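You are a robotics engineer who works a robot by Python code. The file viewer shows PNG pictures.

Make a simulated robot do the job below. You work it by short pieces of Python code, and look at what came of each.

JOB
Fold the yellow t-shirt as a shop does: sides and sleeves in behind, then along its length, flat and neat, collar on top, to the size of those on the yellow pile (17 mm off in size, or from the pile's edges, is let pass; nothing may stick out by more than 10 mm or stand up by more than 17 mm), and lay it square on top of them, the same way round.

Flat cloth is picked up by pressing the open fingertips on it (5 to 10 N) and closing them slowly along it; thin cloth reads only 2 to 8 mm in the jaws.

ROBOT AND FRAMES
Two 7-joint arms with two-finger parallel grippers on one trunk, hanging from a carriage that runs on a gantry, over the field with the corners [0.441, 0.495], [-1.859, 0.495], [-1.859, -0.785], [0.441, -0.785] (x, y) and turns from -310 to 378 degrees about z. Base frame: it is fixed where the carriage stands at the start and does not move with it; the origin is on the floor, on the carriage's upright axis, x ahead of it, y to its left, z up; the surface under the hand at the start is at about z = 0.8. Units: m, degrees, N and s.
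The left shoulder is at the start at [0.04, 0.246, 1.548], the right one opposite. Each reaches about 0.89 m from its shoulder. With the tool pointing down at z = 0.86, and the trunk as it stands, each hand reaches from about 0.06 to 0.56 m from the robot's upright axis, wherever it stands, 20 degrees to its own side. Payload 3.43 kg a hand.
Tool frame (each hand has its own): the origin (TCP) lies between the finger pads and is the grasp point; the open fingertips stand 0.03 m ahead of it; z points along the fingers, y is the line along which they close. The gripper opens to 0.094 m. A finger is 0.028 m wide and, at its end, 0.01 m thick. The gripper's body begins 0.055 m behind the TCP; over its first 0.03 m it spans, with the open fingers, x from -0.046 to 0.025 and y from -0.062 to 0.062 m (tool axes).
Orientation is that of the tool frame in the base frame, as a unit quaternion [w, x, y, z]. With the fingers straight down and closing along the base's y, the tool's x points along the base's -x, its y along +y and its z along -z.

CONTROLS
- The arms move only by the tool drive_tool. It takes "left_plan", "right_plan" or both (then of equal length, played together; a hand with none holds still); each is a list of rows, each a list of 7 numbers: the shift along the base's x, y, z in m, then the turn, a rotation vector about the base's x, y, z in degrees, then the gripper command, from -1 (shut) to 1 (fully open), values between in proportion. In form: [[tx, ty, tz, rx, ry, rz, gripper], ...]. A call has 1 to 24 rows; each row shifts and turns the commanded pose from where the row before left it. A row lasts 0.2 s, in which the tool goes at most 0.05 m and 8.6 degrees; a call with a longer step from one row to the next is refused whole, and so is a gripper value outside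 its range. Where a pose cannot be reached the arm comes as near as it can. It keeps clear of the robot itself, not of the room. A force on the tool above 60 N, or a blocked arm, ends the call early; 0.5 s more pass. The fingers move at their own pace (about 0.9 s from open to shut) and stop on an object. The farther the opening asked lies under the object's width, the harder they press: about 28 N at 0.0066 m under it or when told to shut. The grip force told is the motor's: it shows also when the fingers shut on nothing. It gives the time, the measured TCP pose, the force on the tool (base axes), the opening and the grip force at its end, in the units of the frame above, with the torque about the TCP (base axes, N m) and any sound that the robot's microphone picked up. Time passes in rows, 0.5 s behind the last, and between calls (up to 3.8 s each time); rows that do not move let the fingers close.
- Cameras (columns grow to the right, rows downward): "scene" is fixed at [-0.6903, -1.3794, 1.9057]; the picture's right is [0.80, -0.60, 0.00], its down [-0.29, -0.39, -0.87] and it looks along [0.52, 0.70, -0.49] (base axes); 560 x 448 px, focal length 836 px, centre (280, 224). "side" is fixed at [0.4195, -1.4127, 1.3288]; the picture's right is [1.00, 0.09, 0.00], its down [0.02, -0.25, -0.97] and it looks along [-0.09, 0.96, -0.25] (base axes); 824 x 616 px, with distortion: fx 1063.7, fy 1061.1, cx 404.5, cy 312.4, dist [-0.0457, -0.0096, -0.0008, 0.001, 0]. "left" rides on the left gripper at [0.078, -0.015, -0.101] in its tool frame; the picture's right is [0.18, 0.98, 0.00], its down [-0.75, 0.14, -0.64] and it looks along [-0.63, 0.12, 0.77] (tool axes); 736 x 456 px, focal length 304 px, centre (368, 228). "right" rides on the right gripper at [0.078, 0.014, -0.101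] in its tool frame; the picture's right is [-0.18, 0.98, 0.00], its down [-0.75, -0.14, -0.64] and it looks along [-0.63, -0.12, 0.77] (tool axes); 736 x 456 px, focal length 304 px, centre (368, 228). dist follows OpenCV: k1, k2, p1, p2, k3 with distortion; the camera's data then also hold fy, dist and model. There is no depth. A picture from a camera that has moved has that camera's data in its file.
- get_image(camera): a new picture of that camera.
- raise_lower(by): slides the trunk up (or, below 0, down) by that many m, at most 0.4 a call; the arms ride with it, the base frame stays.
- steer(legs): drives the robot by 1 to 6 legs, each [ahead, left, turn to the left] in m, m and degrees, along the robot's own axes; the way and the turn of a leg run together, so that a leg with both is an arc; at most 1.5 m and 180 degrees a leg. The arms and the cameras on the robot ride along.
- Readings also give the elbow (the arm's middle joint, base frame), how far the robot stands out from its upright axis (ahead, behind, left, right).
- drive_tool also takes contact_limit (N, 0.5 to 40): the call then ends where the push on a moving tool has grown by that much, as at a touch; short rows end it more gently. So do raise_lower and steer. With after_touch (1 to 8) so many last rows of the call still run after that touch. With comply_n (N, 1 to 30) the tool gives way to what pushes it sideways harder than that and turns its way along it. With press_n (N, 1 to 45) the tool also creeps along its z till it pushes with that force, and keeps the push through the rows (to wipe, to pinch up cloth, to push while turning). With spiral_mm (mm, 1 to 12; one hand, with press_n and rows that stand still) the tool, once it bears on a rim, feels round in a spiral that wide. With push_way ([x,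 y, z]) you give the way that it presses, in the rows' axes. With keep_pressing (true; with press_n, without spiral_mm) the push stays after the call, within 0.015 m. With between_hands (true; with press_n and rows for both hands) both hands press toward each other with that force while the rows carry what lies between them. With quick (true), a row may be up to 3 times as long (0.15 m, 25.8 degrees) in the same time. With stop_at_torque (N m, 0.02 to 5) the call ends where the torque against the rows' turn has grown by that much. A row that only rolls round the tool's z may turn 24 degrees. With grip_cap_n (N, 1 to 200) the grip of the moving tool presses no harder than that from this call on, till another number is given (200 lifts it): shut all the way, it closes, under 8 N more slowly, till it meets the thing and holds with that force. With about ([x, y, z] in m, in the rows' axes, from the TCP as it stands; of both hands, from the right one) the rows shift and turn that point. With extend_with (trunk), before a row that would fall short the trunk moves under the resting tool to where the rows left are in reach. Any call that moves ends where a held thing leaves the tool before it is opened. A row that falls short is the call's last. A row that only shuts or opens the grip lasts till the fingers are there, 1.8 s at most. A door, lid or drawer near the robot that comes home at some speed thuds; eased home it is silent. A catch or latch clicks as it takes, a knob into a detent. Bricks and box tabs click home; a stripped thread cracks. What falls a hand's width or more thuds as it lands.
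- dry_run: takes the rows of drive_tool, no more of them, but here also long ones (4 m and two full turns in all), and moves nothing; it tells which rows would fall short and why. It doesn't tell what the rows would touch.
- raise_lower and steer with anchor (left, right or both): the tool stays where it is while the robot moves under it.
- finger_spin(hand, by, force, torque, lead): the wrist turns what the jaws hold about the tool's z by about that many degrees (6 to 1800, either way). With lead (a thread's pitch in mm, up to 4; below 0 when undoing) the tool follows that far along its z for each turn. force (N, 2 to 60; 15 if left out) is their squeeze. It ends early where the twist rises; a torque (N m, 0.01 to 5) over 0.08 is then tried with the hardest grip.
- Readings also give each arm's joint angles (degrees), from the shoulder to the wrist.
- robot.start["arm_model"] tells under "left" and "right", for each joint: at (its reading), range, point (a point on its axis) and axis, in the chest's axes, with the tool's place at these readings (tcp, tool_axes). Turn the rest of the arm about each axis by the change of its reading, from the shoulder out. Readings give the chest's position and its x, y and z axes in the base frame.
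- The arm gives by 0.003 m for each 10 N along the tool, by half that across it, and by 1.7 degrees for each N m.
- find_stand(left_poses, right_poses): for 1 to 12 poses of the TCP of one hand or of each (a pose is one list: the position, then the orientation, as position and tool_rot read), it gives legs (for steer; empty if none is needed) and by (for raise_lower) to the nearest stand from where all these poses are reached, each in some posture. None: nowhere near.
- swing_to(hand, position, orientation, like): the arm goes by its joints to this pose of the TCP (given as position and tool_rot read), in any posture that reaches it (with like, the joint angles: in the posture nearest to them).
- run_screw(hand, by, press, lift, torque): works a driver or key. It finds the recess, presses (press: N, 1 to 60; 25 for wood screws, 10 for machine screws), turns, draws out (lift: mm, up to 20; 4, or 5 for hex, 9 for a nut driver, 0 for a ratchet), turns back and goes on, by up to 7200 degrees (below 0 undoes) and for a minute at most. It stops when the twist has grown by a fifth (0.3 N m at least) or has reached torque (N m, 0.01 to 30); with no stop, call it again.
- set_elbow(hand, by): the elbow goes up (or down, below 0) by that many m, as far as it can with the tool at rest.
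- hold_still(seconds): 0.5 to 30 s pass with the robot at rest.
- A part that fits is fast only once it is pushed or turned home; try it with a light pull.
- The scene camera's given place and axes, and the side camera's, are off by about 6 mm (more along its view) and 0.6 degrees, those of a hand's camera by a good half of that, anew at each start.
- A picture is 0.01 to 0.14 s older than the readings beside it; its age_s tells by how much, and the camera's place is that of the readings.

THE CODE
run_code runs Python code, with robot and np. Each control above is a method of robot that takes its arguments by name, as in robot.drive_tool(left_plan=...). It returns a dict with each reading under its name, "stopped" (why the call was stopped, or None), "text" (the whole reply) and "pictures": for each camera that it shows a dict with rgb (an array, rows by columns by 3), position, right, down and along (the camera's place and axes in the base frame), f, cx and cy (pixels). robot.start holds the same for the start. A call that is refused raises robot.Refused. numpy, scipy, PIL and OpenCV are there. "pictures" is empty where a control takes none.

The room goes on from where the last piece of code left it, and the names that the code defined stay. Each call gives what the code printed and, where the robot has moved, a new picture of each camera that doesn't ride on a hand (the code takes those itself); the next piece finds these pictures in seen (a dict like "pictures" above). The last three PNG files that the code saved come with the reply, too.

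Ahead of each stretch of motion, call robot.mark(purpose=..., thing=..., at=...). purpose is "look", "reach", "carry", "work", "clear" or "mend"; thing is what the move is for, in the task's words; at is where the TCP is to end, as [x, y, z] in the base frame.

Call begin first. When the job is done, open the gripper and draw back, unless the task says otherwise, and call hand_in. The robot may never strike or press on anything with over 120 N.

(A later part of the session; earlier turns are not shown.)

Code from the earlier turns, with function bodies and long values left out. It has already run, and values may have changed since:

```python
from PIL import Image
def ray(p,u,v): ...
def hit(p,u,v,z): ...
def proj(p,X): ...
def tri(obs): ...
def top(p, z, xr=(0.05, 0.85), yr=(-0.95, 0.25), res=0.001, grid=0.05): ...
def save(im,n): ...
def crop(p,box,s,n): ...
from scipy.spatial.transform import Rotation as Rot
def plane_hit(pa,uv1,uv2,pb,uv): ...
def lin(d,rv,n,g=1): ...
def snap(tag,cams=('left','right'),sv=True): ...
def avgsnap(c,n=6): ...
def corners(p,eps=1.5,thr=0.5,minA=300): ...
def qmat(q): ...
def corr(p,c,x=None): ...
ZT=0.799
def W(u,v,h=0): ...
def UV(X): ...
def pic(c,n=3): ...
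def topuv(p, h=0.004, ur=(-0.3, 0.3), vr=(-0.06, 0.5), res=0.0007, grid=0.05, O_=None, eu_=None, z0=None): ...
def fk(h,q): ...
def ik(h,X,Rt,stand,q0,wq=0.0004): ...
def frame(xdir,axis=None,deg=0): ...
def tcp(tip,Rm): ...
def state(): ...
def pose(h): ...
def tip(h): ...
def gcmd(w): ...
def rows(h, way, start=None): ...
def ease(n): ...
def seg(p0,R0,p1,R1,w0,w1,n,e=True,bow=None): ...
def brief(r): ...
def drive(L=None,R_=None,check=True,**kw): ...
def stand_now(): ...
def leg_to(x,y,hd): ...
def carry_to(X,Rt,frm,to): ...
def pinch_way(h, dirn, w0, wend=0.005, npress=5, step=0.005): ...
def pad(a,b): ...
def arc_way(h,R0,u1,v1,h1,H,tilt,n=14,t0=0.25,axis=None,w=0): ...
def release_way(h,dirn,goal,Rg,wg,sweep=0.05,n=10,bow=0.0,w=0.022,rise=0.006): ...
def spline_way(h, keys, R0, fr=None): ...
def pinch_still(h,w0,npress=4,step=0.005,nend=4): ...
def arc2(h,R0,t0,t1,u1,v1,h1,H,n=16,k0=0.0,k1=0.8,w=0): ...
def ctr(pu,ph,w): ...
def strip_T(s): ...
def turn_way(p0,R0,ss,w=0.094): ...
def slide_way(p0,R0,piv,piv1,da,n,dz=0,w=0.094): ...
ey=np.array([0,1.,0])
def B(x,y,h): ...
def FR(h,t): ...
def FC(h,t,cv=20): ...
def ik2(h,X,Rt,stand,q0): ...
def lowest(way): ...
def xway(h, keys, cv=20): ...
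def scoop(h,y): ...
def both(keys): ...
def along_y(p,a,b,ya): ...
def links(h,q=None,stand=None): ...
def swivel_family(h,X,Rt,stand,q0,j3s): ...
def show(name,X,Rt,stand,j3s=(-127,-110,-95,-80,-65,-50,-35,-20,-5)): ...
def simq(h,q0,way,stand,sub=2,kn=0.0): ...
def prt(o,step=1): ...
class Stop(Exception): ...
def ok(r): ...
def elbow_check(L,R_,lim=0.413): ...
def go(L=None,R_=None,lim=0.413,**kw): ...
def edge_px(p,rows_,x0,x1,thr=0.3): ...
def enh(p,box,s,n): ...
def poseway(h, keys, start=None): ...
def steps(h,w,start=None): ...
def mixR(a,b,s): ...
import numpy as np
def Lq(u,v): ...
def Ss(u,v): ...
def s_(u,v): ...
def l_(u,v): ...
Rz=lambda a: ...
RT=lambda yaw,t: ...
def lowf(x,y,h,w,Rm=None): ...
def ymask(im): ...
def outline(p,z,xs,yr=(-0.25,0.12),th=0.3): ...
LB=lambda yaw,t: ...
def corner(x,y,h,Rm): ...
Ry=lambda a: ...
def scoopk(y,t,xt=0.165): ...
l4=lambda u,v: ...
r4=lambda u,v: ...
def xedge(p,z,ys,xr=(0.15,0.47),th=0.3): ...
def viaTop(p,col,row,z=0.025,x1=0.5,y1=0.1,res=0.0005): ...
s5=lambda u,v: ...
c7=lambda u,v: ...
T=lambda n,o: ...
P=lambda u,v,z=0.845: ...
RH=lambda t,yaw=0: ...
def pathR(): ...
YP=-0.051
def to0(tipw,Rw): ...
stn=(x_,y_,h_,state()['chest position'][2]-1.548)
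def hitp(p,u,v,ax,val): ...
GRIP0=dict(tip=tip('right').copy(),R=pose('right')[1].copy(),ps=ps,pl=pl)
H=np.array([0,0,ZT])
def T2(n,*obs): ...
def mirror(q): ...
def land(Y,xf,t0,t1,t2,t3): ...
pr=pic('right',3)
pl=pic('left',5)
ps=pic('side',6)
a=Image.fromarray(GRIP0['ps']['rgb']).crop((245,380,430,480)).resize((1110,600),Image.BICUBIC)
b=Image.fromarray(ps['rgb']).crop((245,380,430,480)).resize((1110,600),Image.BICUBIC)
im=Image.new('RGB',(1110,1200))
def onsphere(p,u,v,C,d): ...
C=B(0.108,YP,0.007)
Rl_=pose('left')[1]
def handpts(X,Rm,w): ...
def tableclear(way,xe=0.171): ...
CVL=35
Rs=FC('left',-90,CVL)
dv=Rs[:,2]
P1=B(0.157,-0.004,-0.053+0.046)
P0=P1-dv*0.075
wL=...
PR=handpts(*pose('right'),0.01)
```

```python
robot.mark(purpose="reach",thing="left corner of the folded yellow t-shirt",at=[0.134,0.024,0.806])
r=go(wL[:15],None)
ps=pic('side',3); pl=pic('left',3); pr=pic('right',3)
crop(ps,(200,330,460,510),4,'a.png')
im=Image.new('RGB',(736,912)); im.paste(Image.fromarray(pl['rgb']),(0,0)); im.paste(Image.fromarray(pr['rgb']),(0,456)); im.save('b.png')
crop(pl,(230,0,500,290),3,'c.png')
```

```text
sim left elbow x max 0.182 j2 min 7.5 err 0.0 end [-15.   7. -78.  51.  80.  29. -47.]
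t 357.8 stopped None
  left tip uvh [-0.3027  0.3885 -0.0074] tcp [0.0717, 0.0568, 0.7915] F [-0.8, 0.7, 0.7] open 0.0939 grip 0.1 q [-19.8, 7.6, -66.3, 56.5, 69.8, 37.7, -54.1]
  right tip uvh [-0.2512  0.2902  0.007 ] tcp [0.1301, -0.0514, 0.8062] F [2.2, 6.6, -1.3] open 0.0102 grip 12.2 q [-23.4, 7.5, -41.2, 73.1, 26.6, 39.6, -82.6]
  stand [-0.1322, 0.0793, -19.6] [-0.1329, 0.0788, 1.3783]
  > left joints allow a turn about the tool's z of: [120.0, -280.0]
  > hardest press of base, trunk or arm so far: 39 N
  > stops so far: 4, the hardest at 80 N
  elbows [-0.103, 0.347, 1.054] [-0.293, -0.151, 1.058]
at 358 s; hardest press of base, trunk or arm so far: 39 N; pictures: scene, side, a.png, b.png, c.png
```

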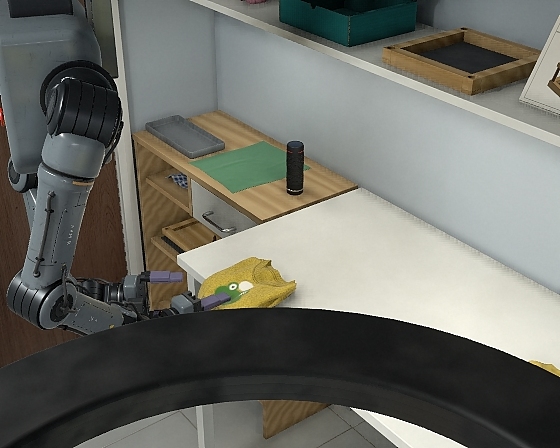

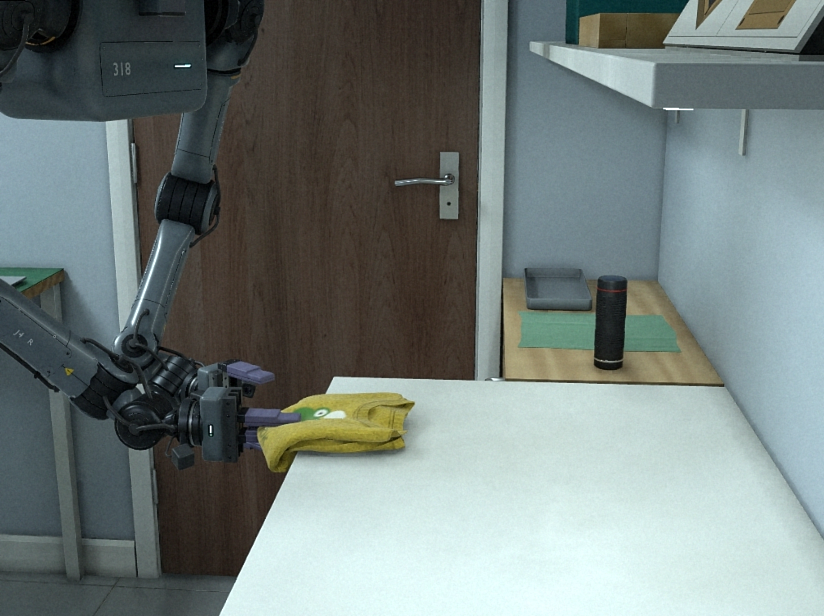

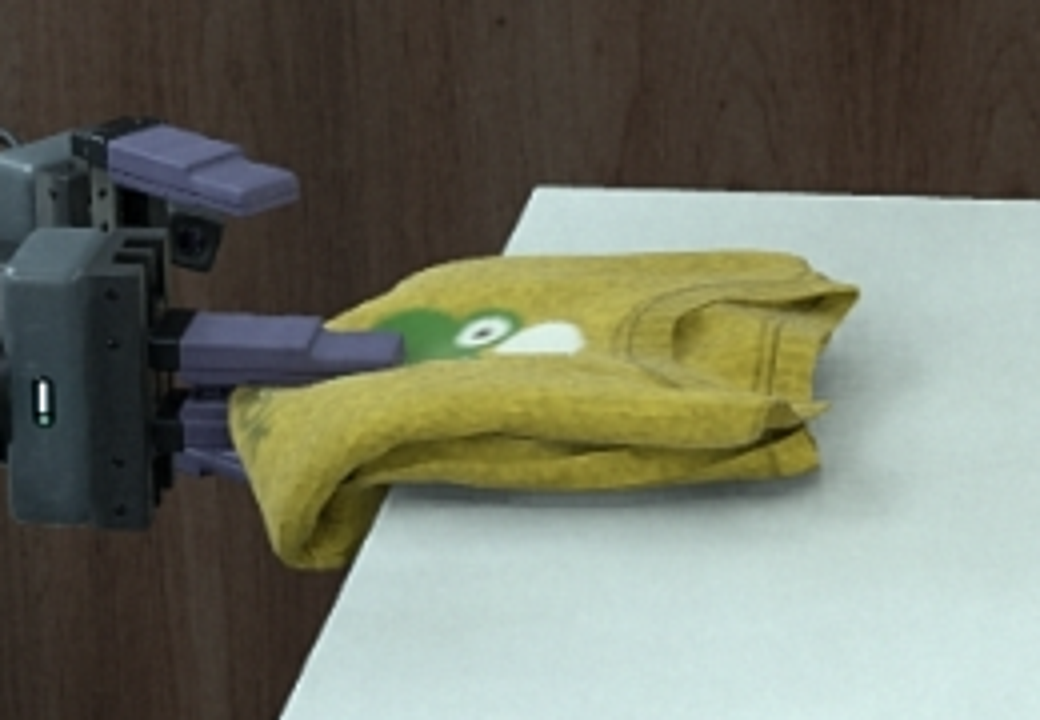

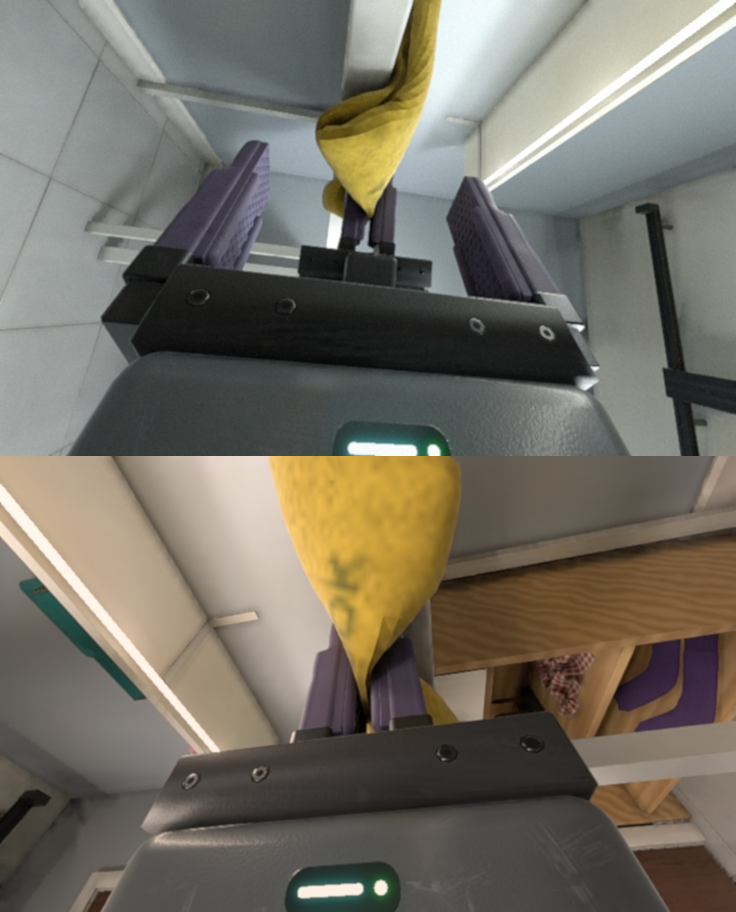

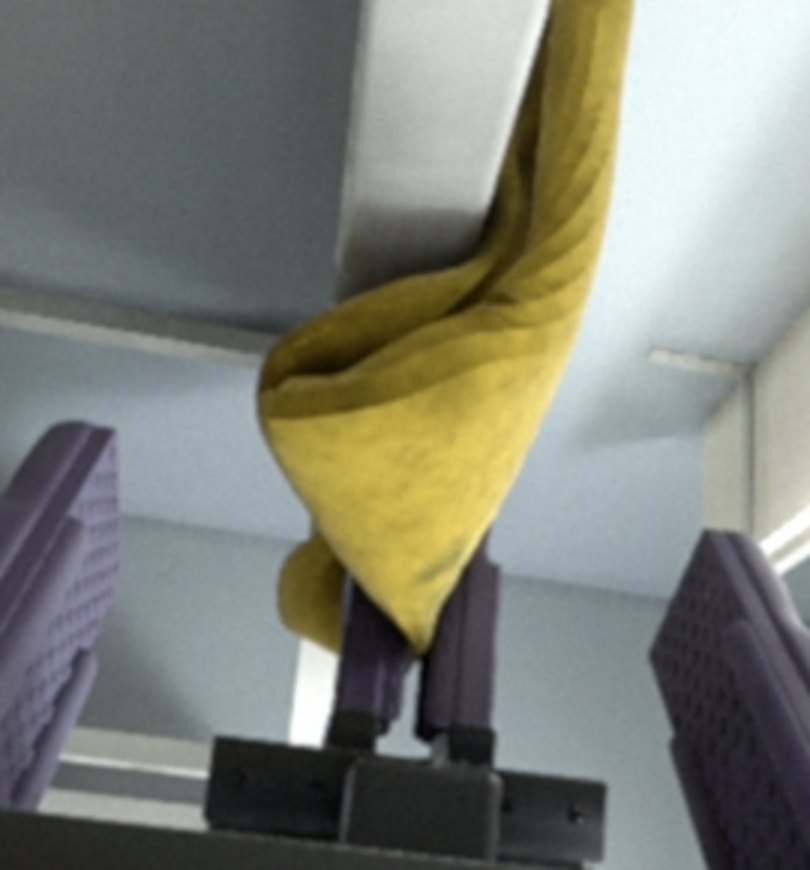

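```python
for yy in (0.015,0.025): print(yy,[(hitp(pl,u,v,1,yy)-H).round(3).tolist() for u,v in [(316,133),(322,117),(345,100),(388,85),(420,105)]])
lowz=hitp(pl,316,133,1,0.015)[2]-ZT; assert lowz>-0.046
Rs=FC('left',-90,CVL); dv=Rs[:,2]; keys=[0.094]
for i,px,py,ph,w in [(2,0.126,0.018,-0.052,0.093),(5,0.156,-0.004,-0.050,0.092),(7,0.153,0.002,-0.033,0.080),(9,0.150,0.007,-0.016,0.066),(11,0.153,0.008,-0.004,0.052),(13,0.157,0.006,0.001,0.040),(14,0.157,0.006,0.001,0.030),(15,0.157,0.006,0.001,0.021),(16,0.157,0.006,0.001,0.013)]:
    keys.append((i,B(px,py,ph+w/2),Rs,w))
wL=poseway('left',keys)+[(tcp(B(0.157,0.006,0.007),Rs),Rs,0.0)]*3
print(steps('left',wL),tableclear(wL))
r=go(wL,None,grip_cap_n=12)
ps=pic('side',3); pl=pic('left',3); pr=pic('right',3)
crop(ps,(200,330,460,510),4,'a.png')
im=Image.new('RGB',(736,912)); im.paste(Image.fromarray(pl['rgb']),(0,0)); im.paste(Image.fromarray(pr['rgb']),(0,456)); im.save('b.png')
pc=pic('scene',3); crop(pc,(140,220,320,330),6,'c.png')
```

```text
0.015 [[0.132, 0.015, -0.037], [0.144, 0.015, -0.035], [0.158, 0.015, -0.023], [0.175, 0.015, 0.003], [0.165, 0.015, 0.025]]
0.025 [[0.127, 0.025, -0.036], [0.137, 0.025, -0.034], [0.151, 0.025, -0.023], [0.167, 0.025, 0.002], [0.157, 0.025, 0.022]]
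(np.float64(0.0198), np.float64(0.16)) [0.051 0.037 0.024 0.012 0.007 0.008 0.01  0.012 0.013 0.012 0.01  0.008 0.006 0.006 0.006 0.006 0.006 0.006 0.006]
  sim left elbow x max -0.062 j2 min 6.5 err 0.0 end [-13.  10. -68.  63.  65.  29. -58.]
t 364.7 stopped None
  left tip uvh [-0.2473  0.3475  0.0072] tcp [0.1319, 0.0233, 0.8063] F [-0.6, 1.4, -0.3] open 0.0129 grip 8.2 q [-13.9, 10.1, -67.5, 63.6, 64.0, 29.4, -58.8]
  right tip uvh [-0.2515  0.2902  0.007 ] tcp [0.1299, -0.0515, 0.8062] F [2.5, 5.6, -1.8] open 0.0102 grip 12.3 q [-23.4, 7.5, -41.2, 73.1, 26.6, 39.5, -82.6]
  stand [-0.1322, 0.0793, -19.6] [-0.1329, 0.0787, 1.3782]
  > left joints allow a turn about the tool's z of: [120.0, -260.0]
  > hardest press of base, trunk or arm so far: 39 N
  > stops so far: 4, the hardest at 80 N
  elbows [-0.067, 0.35, 1.047] [-0.293, -0.151, 1.058]
at 365 s; hardest press of base, trunk or arm so far: 39 N; pictures: scene, side, a.png, b.png, c.png
```

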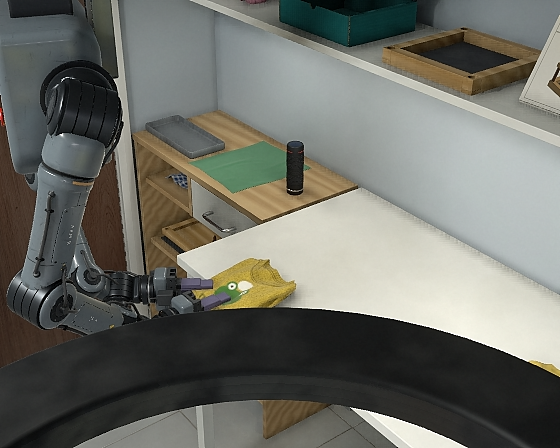

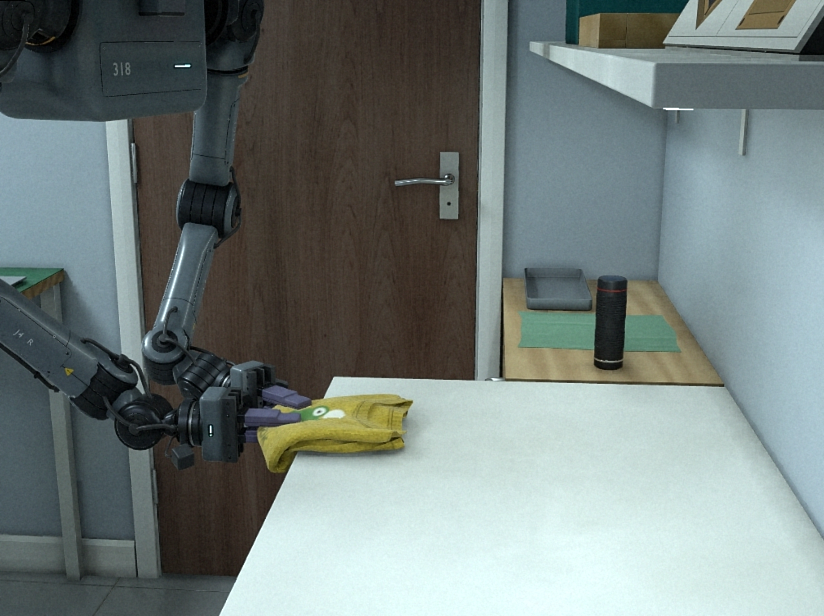

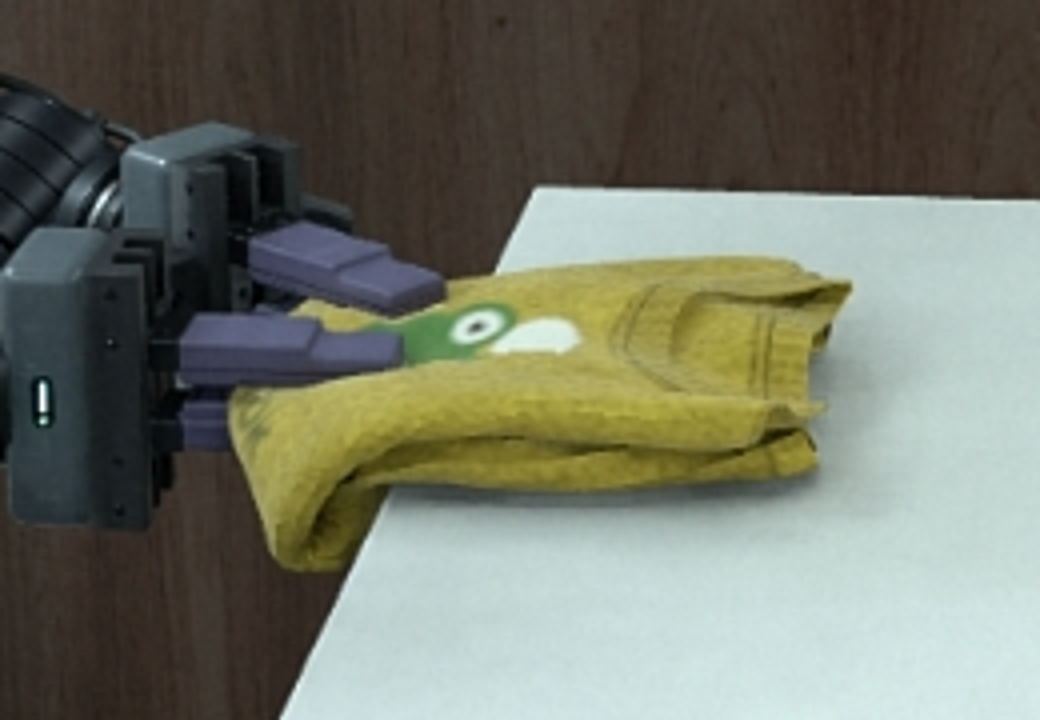

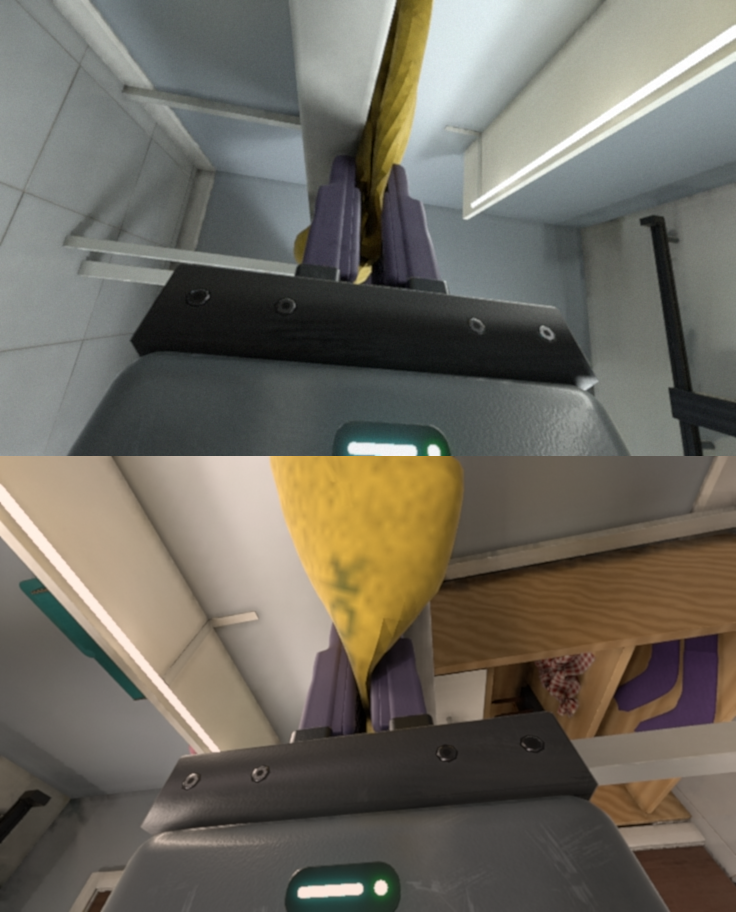

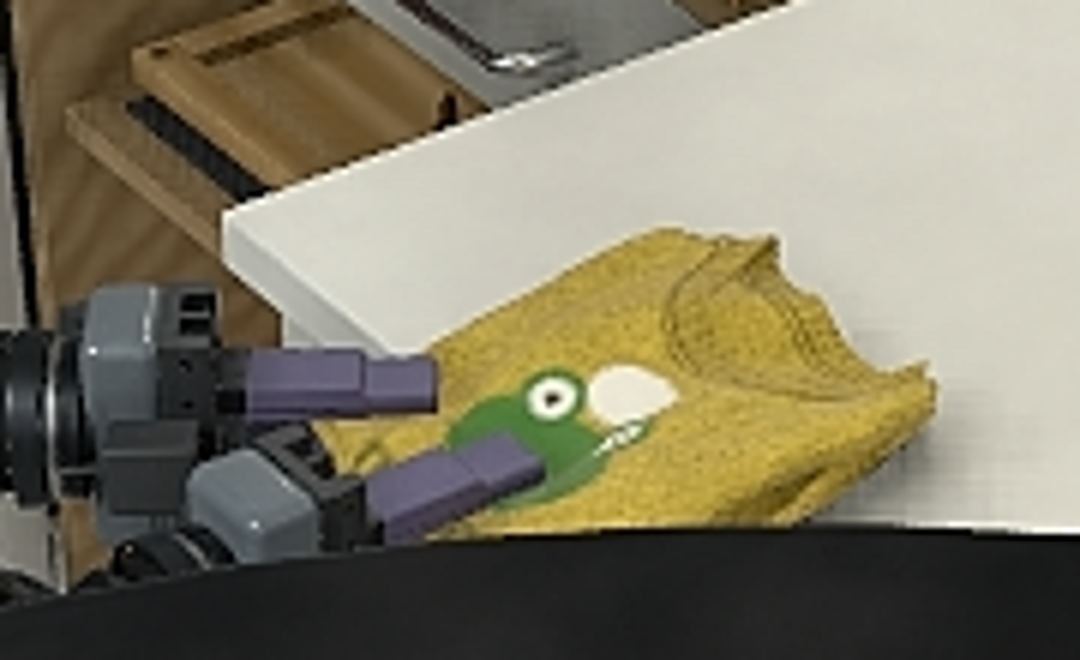

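```python
ps=pic('side',6); pc=pic('scene',6); pl=pic('left',5)
crop(ps,(250,380,340,440),12,'a.png'); crop(pl,(300,60,440,300),4,'b.png')
save(top(pc,ZT+0.012,(0.06,0.34),(-0.17,0.11),0.0003),'c.png')
for u,v in [(276,404.5),(272,409),(313,400),(322,399)]: print((hit(ps,u,v,ZT+0.012)-H).round(3))
for u,v in [(368,262),(372,240),(375,200),(380,160),(395,110)]: print((hitp(pl,u,v,1,0.028)-H).round(3))
```

```text
[0.115 0.024 0.012]
[0.113 0.005 0.012]
[0.165 0.048 0.012]
[0.178 0.053 0.012]
[0.113 0.028 0.01 ]
[0.122 0.028 0.01 ]
[0.139 0.028 0.01 ]
[0.158 0.028 0.01 ]
[0.184 0.028 0.015]
at 365 s; hardest press of base, trunk or arm so far: 39 N; pictures: a.png, b.png, c.png
```

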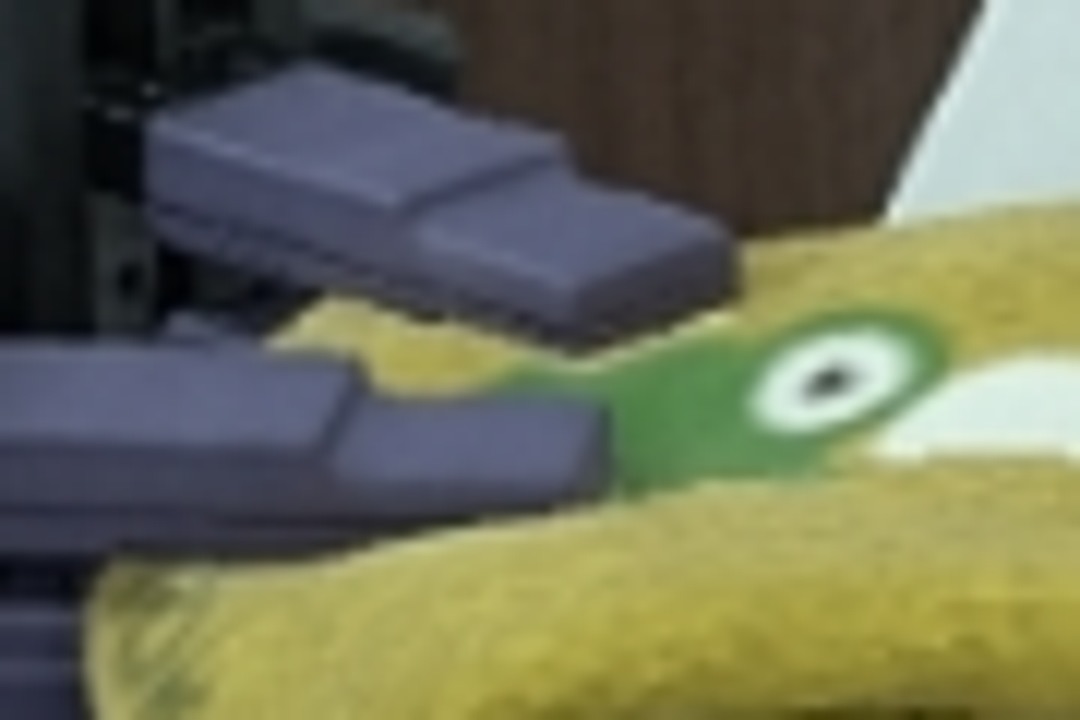

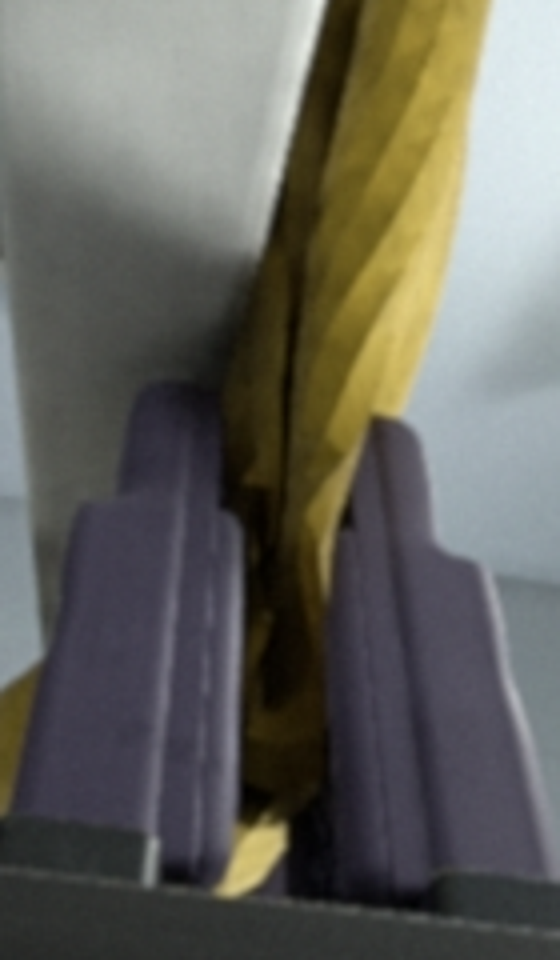

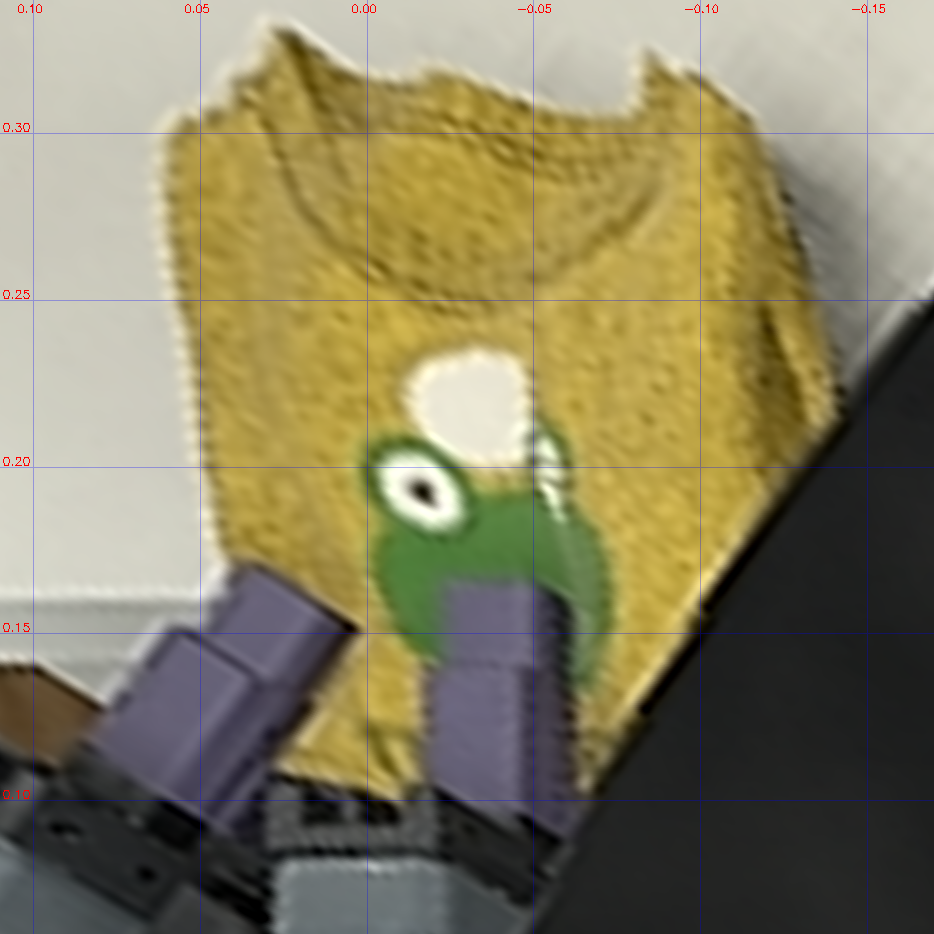

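```python
CVR=8; keys=[0.0102]
for i,px,py,ph,w,cv in [(1,0.160,YP,-0.001,0.028,0),(2,0.159,YP,-0.003,0.045,0),(3,0.158,YP-0.003,-0.003,0.058,0.5),(6,0.156,-0.080,-0.003,0.060,4),(9,0.158,-0.105,-0.001,0.056,7.5),(11,0.162,-0.108,0.001,0.042,8),(12,0.162,-0.108,0.001,0.031,8),(13,0.162,-0.108,0.001,0.021,8),(14,0.162,-0.108,0.001,0.013,8)]:
    keys.append((i,B(px,py,ph+w/2),FC('right',-90,cv),w))
Rr=FC('right',-90,CVR)
wR=poseway('right',keys)+[(tcp(B(0.162,-0.108,0.007),Rr),Rr,0.0)]*3
print(steps('right',wR),tableclear(wR))
robot.mark(purpose="reach",thing="right corner of the folded yellow t-shirt",at=[0.132,-0.112,0.806])
r=go(None,wR,grip_cap_n=12)
ps=pic('side',3); pl=pic('left',3); pr=pic('right',3)
crop(ps,(200,330,460,510),4,'a.png')
im=Image.new('RGB',(736,912)); im.paste(Image.fromarray(pl['rgb']),(0,0)); im.paste(Image.fromarray(pr['rgb']),(0,456)); im.save('b.png')
pc=pic('scene',3); crop(pc,(140,220,320,330),6,'c.png')
```

```text
(np.float64(0.0104), np.float64(1.17)) [0.011 0.012 0.013 0.013 0.014 0.014 0.013 0.012 0.011 0.009 0.007 0.007 0.007 0.007 0.007 0.007 0.007]
  sim right elbow x max -0.295 j2 min 7.6 err 0.0 end [-21.  18. -40.  76.  20.  39. -77.]
t 369.8 stopped None
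  left tip uvh [-0.2471  0.3472  0.0072] tcp [0.1322, 0.023, 0.8062] F [0.2, 0.8, -1.3] open 0.0123 grip 10.3 q [-13.9, 10.0, -67.3, 63.5, 64.0, 29.6, -58.8]
  right tip uvh [-0.2574  0.2336  0.0074] tcp [0.1317, -0.1122, 0.8061] F [2.9, 4.8, -2.7] open 0.0132 grip 11.6 q [-20.5, 17.7, -40.3, 75.8, 20.8, 39.8, -77.1]
  stand [-0.1322, 0.0793, -19.6] [-0.1329, 0.0787, 1.3782]
  > right joints allow a turn about the tool's z of: [250.0, -130.0]
  > hardest press of base, trunk or arm so far: 39 N
  > stops so far: 4, the hardest at 80 N
  elbows [-0.067, 0.349, 1.047] [-0.294, -0.214, 1.062]
at 370 s; hardest press of base, trunk or arm so far: 39 N; pictures: scene, side, a.png, b.png, c.png
```

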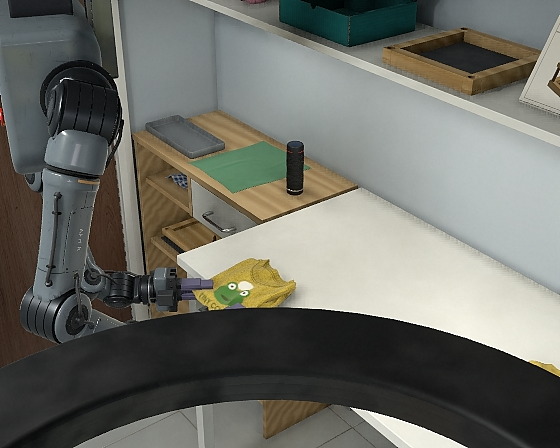

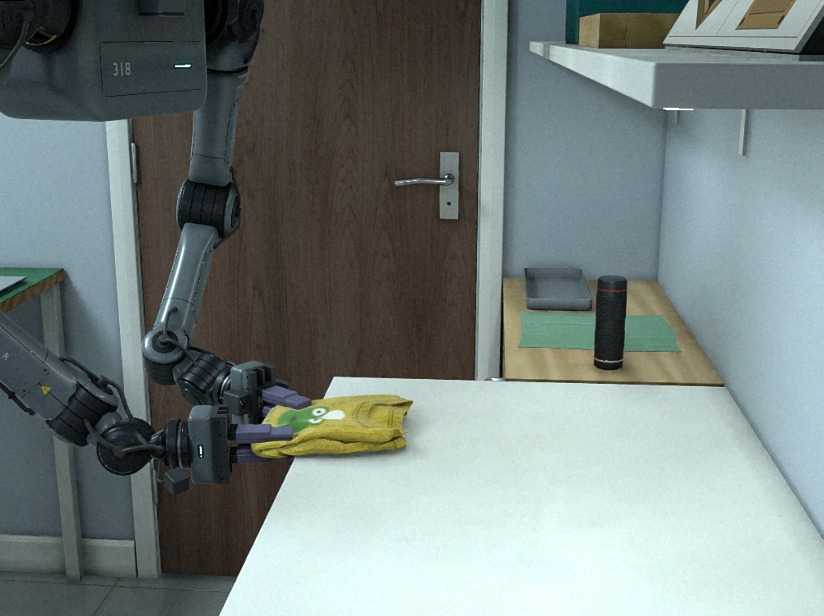

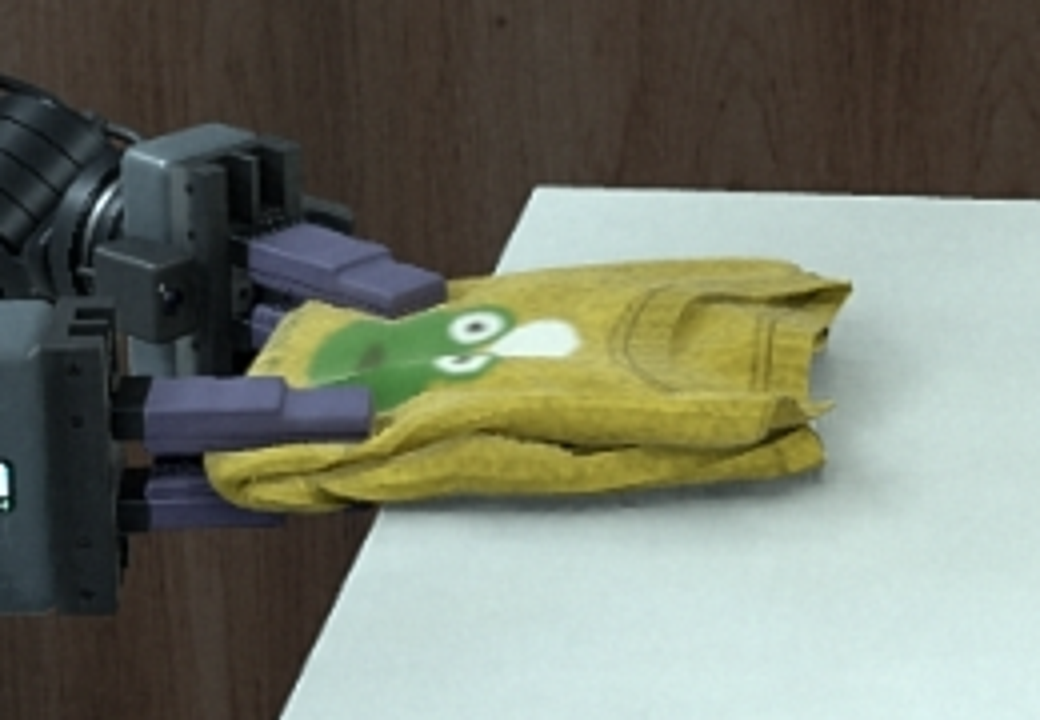

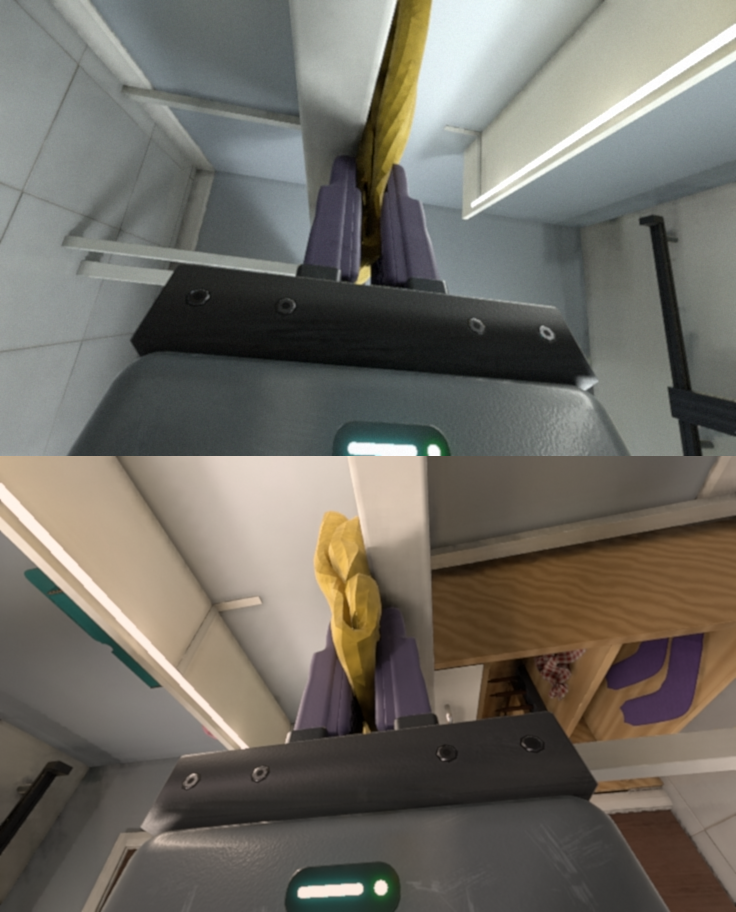

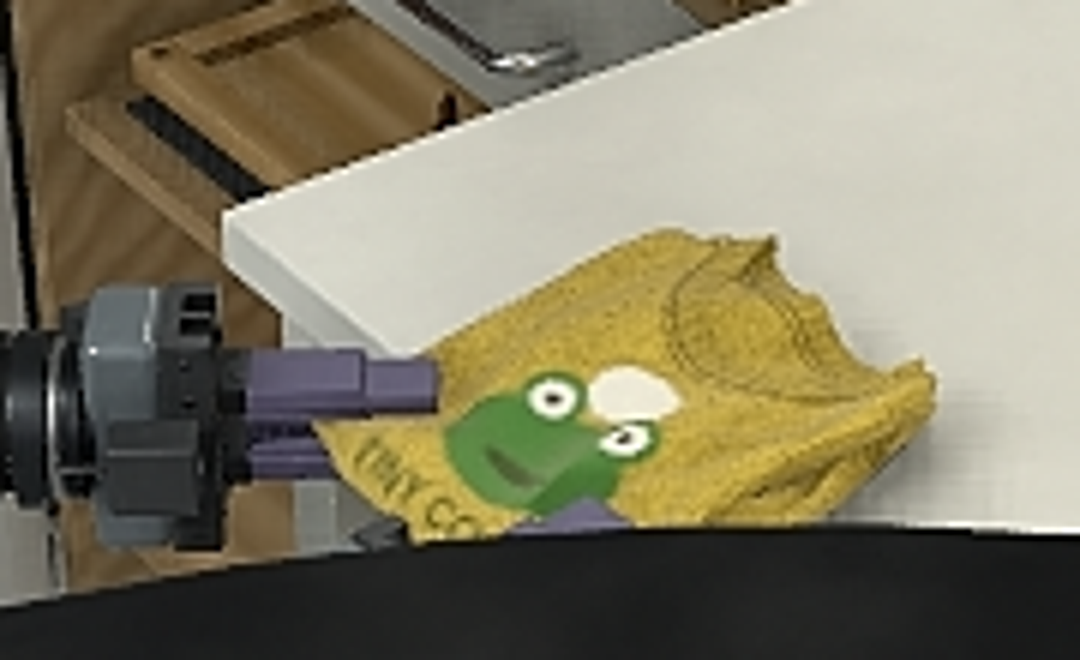

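```python
ps=pic('side',6); pc=pic('scene',6); pr=pic('right',5)
crop(ps,(235,385,335,470),11,'a.png'); crop(pr,(290,40,440,300),4,'b.png')
T2('R corner',(ps,253.5,448),(pr,356,183))
T2('R bulge',(ps,283,454),(pr,366,122))
T2('L eye',(ps,200+478/4,330+328/4),(pc,140+553/6,220+398/6))
T2('R eye',(ps,200+467/4,330+361/4),(pc,140+627/6,220+438/6))
T2('mouth',(ps,200+373/4,330+357/4),(pc,140+510/6,220+467/6))
T2('neck L',(ps,200+851/4,330+284/4),(pc,140+775/6,220+237/6))
T2('neck R',(ps,200+833/4,330+402/4),(pc,140+923/6,220+360/6))
T2('fold Lf',(ps,200+305/4,330+299/4),(pc,140+313/6,220+424/6))
```

```text
R corner [ 0.119  -0.1401  0.0081] [np.float64(2.0), np.float64(7.7)]
R bulge [ 0.1572 -0.1413  0.0029] [np.float64(0.8), np.float64(2.7)]
L eye [ 0.1867 -0.0285  0.0209] [np.float64(0.7), np.float64(0.4)]
R eye [ 0.1902 -0.0735  0.0254] [np.float64(0.8), np.float64(0.4)]
mouth [ 0.1529 -0.0491  0.0157] [np.float64(1.5), np.float64(0.9)]
neck L [0.3146 0.0003 0.0306] [np.float64(0.4), np.float64(0.3)]
neck R [ 0.3154 -0.0959  0.0225] [np.float64(1.0), np.float64(0.6)]
fold Lf [0.1135 0.0298 0.0083] [np.float64(1.0), np.float64(0.6)]
at 370 s; hardest press of base, trunk or arm so far: 39 N; pictures: a.png, b.png
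```

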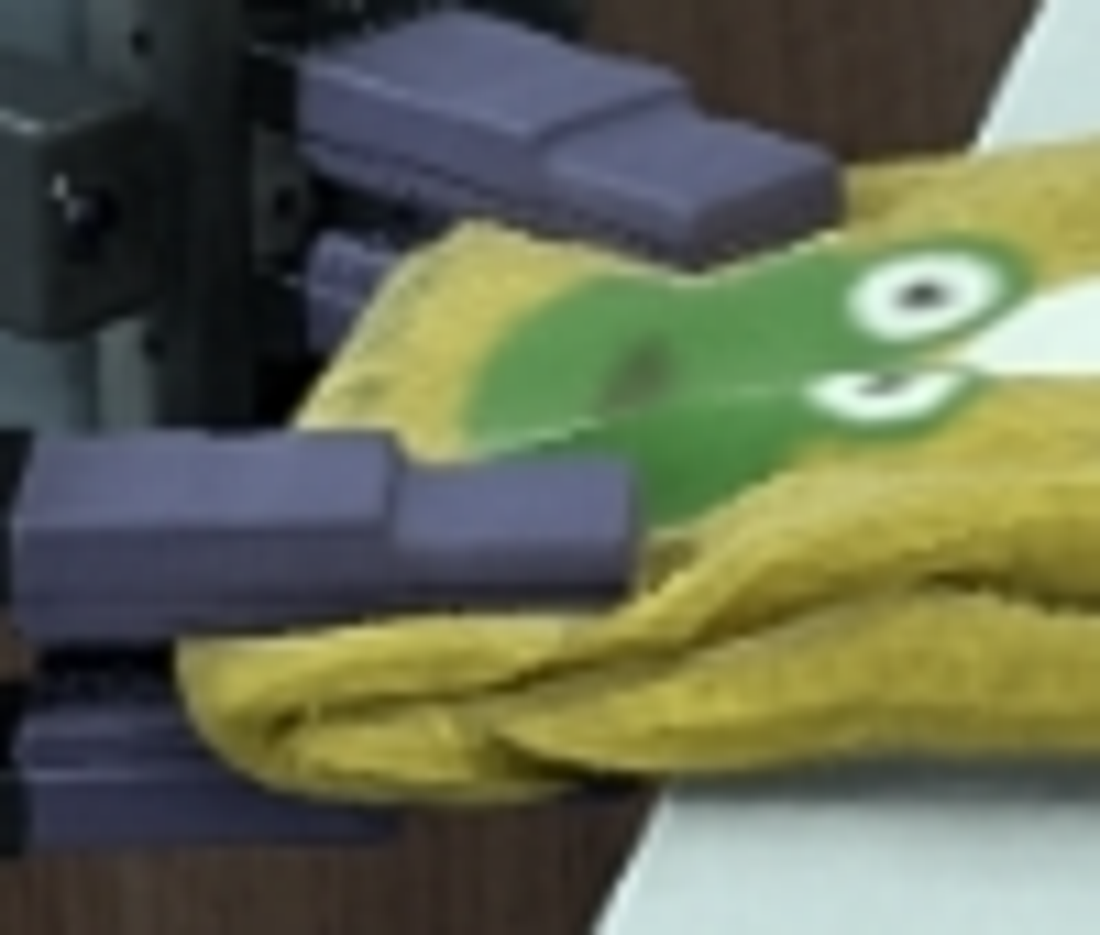

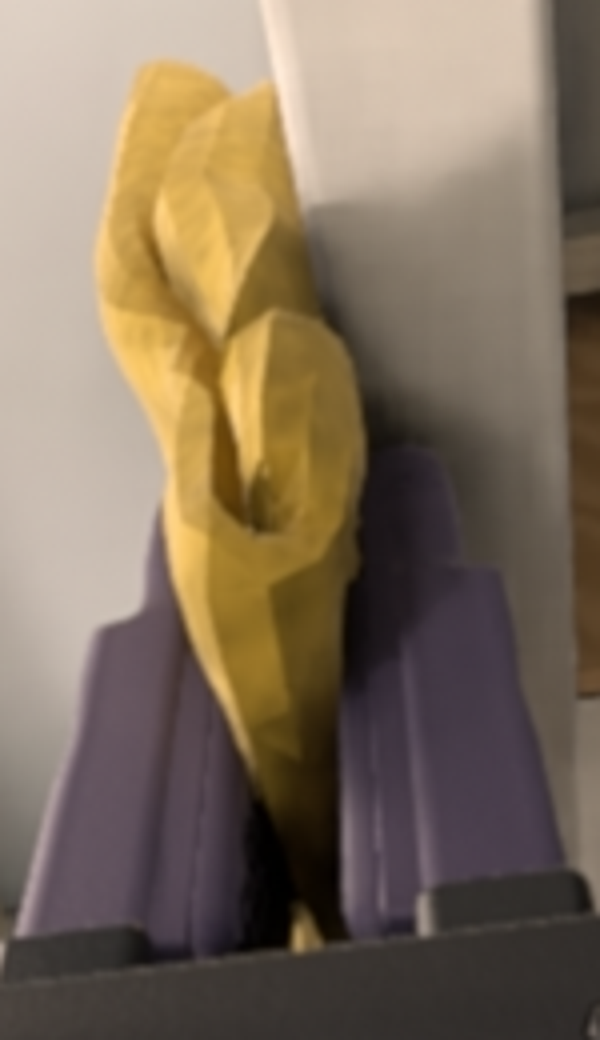

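```python
O0=B(0.16,YP,0.007)
REL={h:(tip(h)-O0,pose(h)[1]) for h in('left','right')}
def rigid(h,O,t,yaw=0,sp=0.002):
    Rm=Rz(yaw)@Rot.from_rotvec(ey*np.radians(t+90)).as_matrix(); d,R0=REL[h]
    return O+Rm@(d+ey*sp*(1 if h=='left' else -1)),Rm@R0
def rway(h,keys,w=0.0,start=None):
    return poseway(h,[w]+[(k[0],*rigid(h,*k[1:]),w) for k in keys],start=start)
keys=[(2,B(0.161,YP,0.022),-89,0,0.0005),(5,B(0.170,YP,0.066),-82,0,0.0015),(9,B(0.198,YP,0.135),-67,0),(13,B(0.232,YP,0.198),-51,0),(15,B(0.24,YP,0.212),-46,0)]
wL=rway('left',keys); wR=rway('right',keys)
print(steps('left',wL),steps('right',wR),tableclear(wL),tableclear(wR))
robot.mark(purpose="carry",thing="folded yellow t-shirt",at=[0.34,-0.772,0.875])
r=go(wL,wR)
ps=pic('side',3); pl=pic('left',3); pr=pic('right',3)
crop(ps,(200,170,500,450),3,'a.png')
im=Image.new('RGB',(736,912)); im.paste(Image.fromarray(pl['rgb']),(0,0)); im.paste(Image.fromarray(pr['rgb']),(0,456)); im.save('b.png')
pc=pic('scene',3); crop(pc,(160,140,360,320),5,'c.png')
```

```text
(np.float64(0.0221), np.float64(4.0)) (np.float64(0.0221), np.float64(4.0)) [0.006 0.01  0.022 0.037 0.049 0.062 0.062 0.079 0.101 0.124 0.147 0.169 0.186 0.194 0.2  ] [0.007 0.01  0.022 0.038 0.054 0.071 0.081 0.085 0.108 0.133 0.157 0.175 0.187 0.195 0.201]
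  sim left elbow x max 0.038 j2 min 11.5 err 0.0 end [ -6.  37. -59. 137.  40. -52. -58.]
  sim right elbow x max -0.244 j2 min 18.2 err 0.0 end [-11.  18. -26. 132. -20. -65. -57.]
t 373.3 stopped None
  left tip uvh [-0.1669  0.3391  0.2145] tcp [0.2197, 0.0255, 1.0307] F [-1.2, -2.3, -1.3] open 0.012 grip 9.6 q [-5.1, 37.1, -59.7, 136.8, 40.0, -52.1, -57.3]
  right tip uvh [-0.1782  0.2218  0.2112] tcp [0.22, -0.1136, 1.0307] F [2.5, 2.0, 0.8] open 0.0129 grip 10.4 q [-9.7, 20.0, -26.0, 131.8, -22.9, -64.2, -52.3]
  stand [-0.1322, 0.0793, -19.6] [-0.1329, 0.0791, 1.3784]
  > left joints allow a turn about the tool's z of: [120.0, -250.0]
  > right joints allow a turn about the tool's z of: [70.0, -220.0]
  > hardest press of base, trunk or arm so far: 39 N
  > stops so far: 4, the hardest at 80 N
  elbows [0.041, 0.472, 1.092] [-0.2391, -0.254, 1.055]
at 376 s; hardest press of base, trunk or arm so far: 39 N; pictures: scene, side, a.png, b.png, c.png
```

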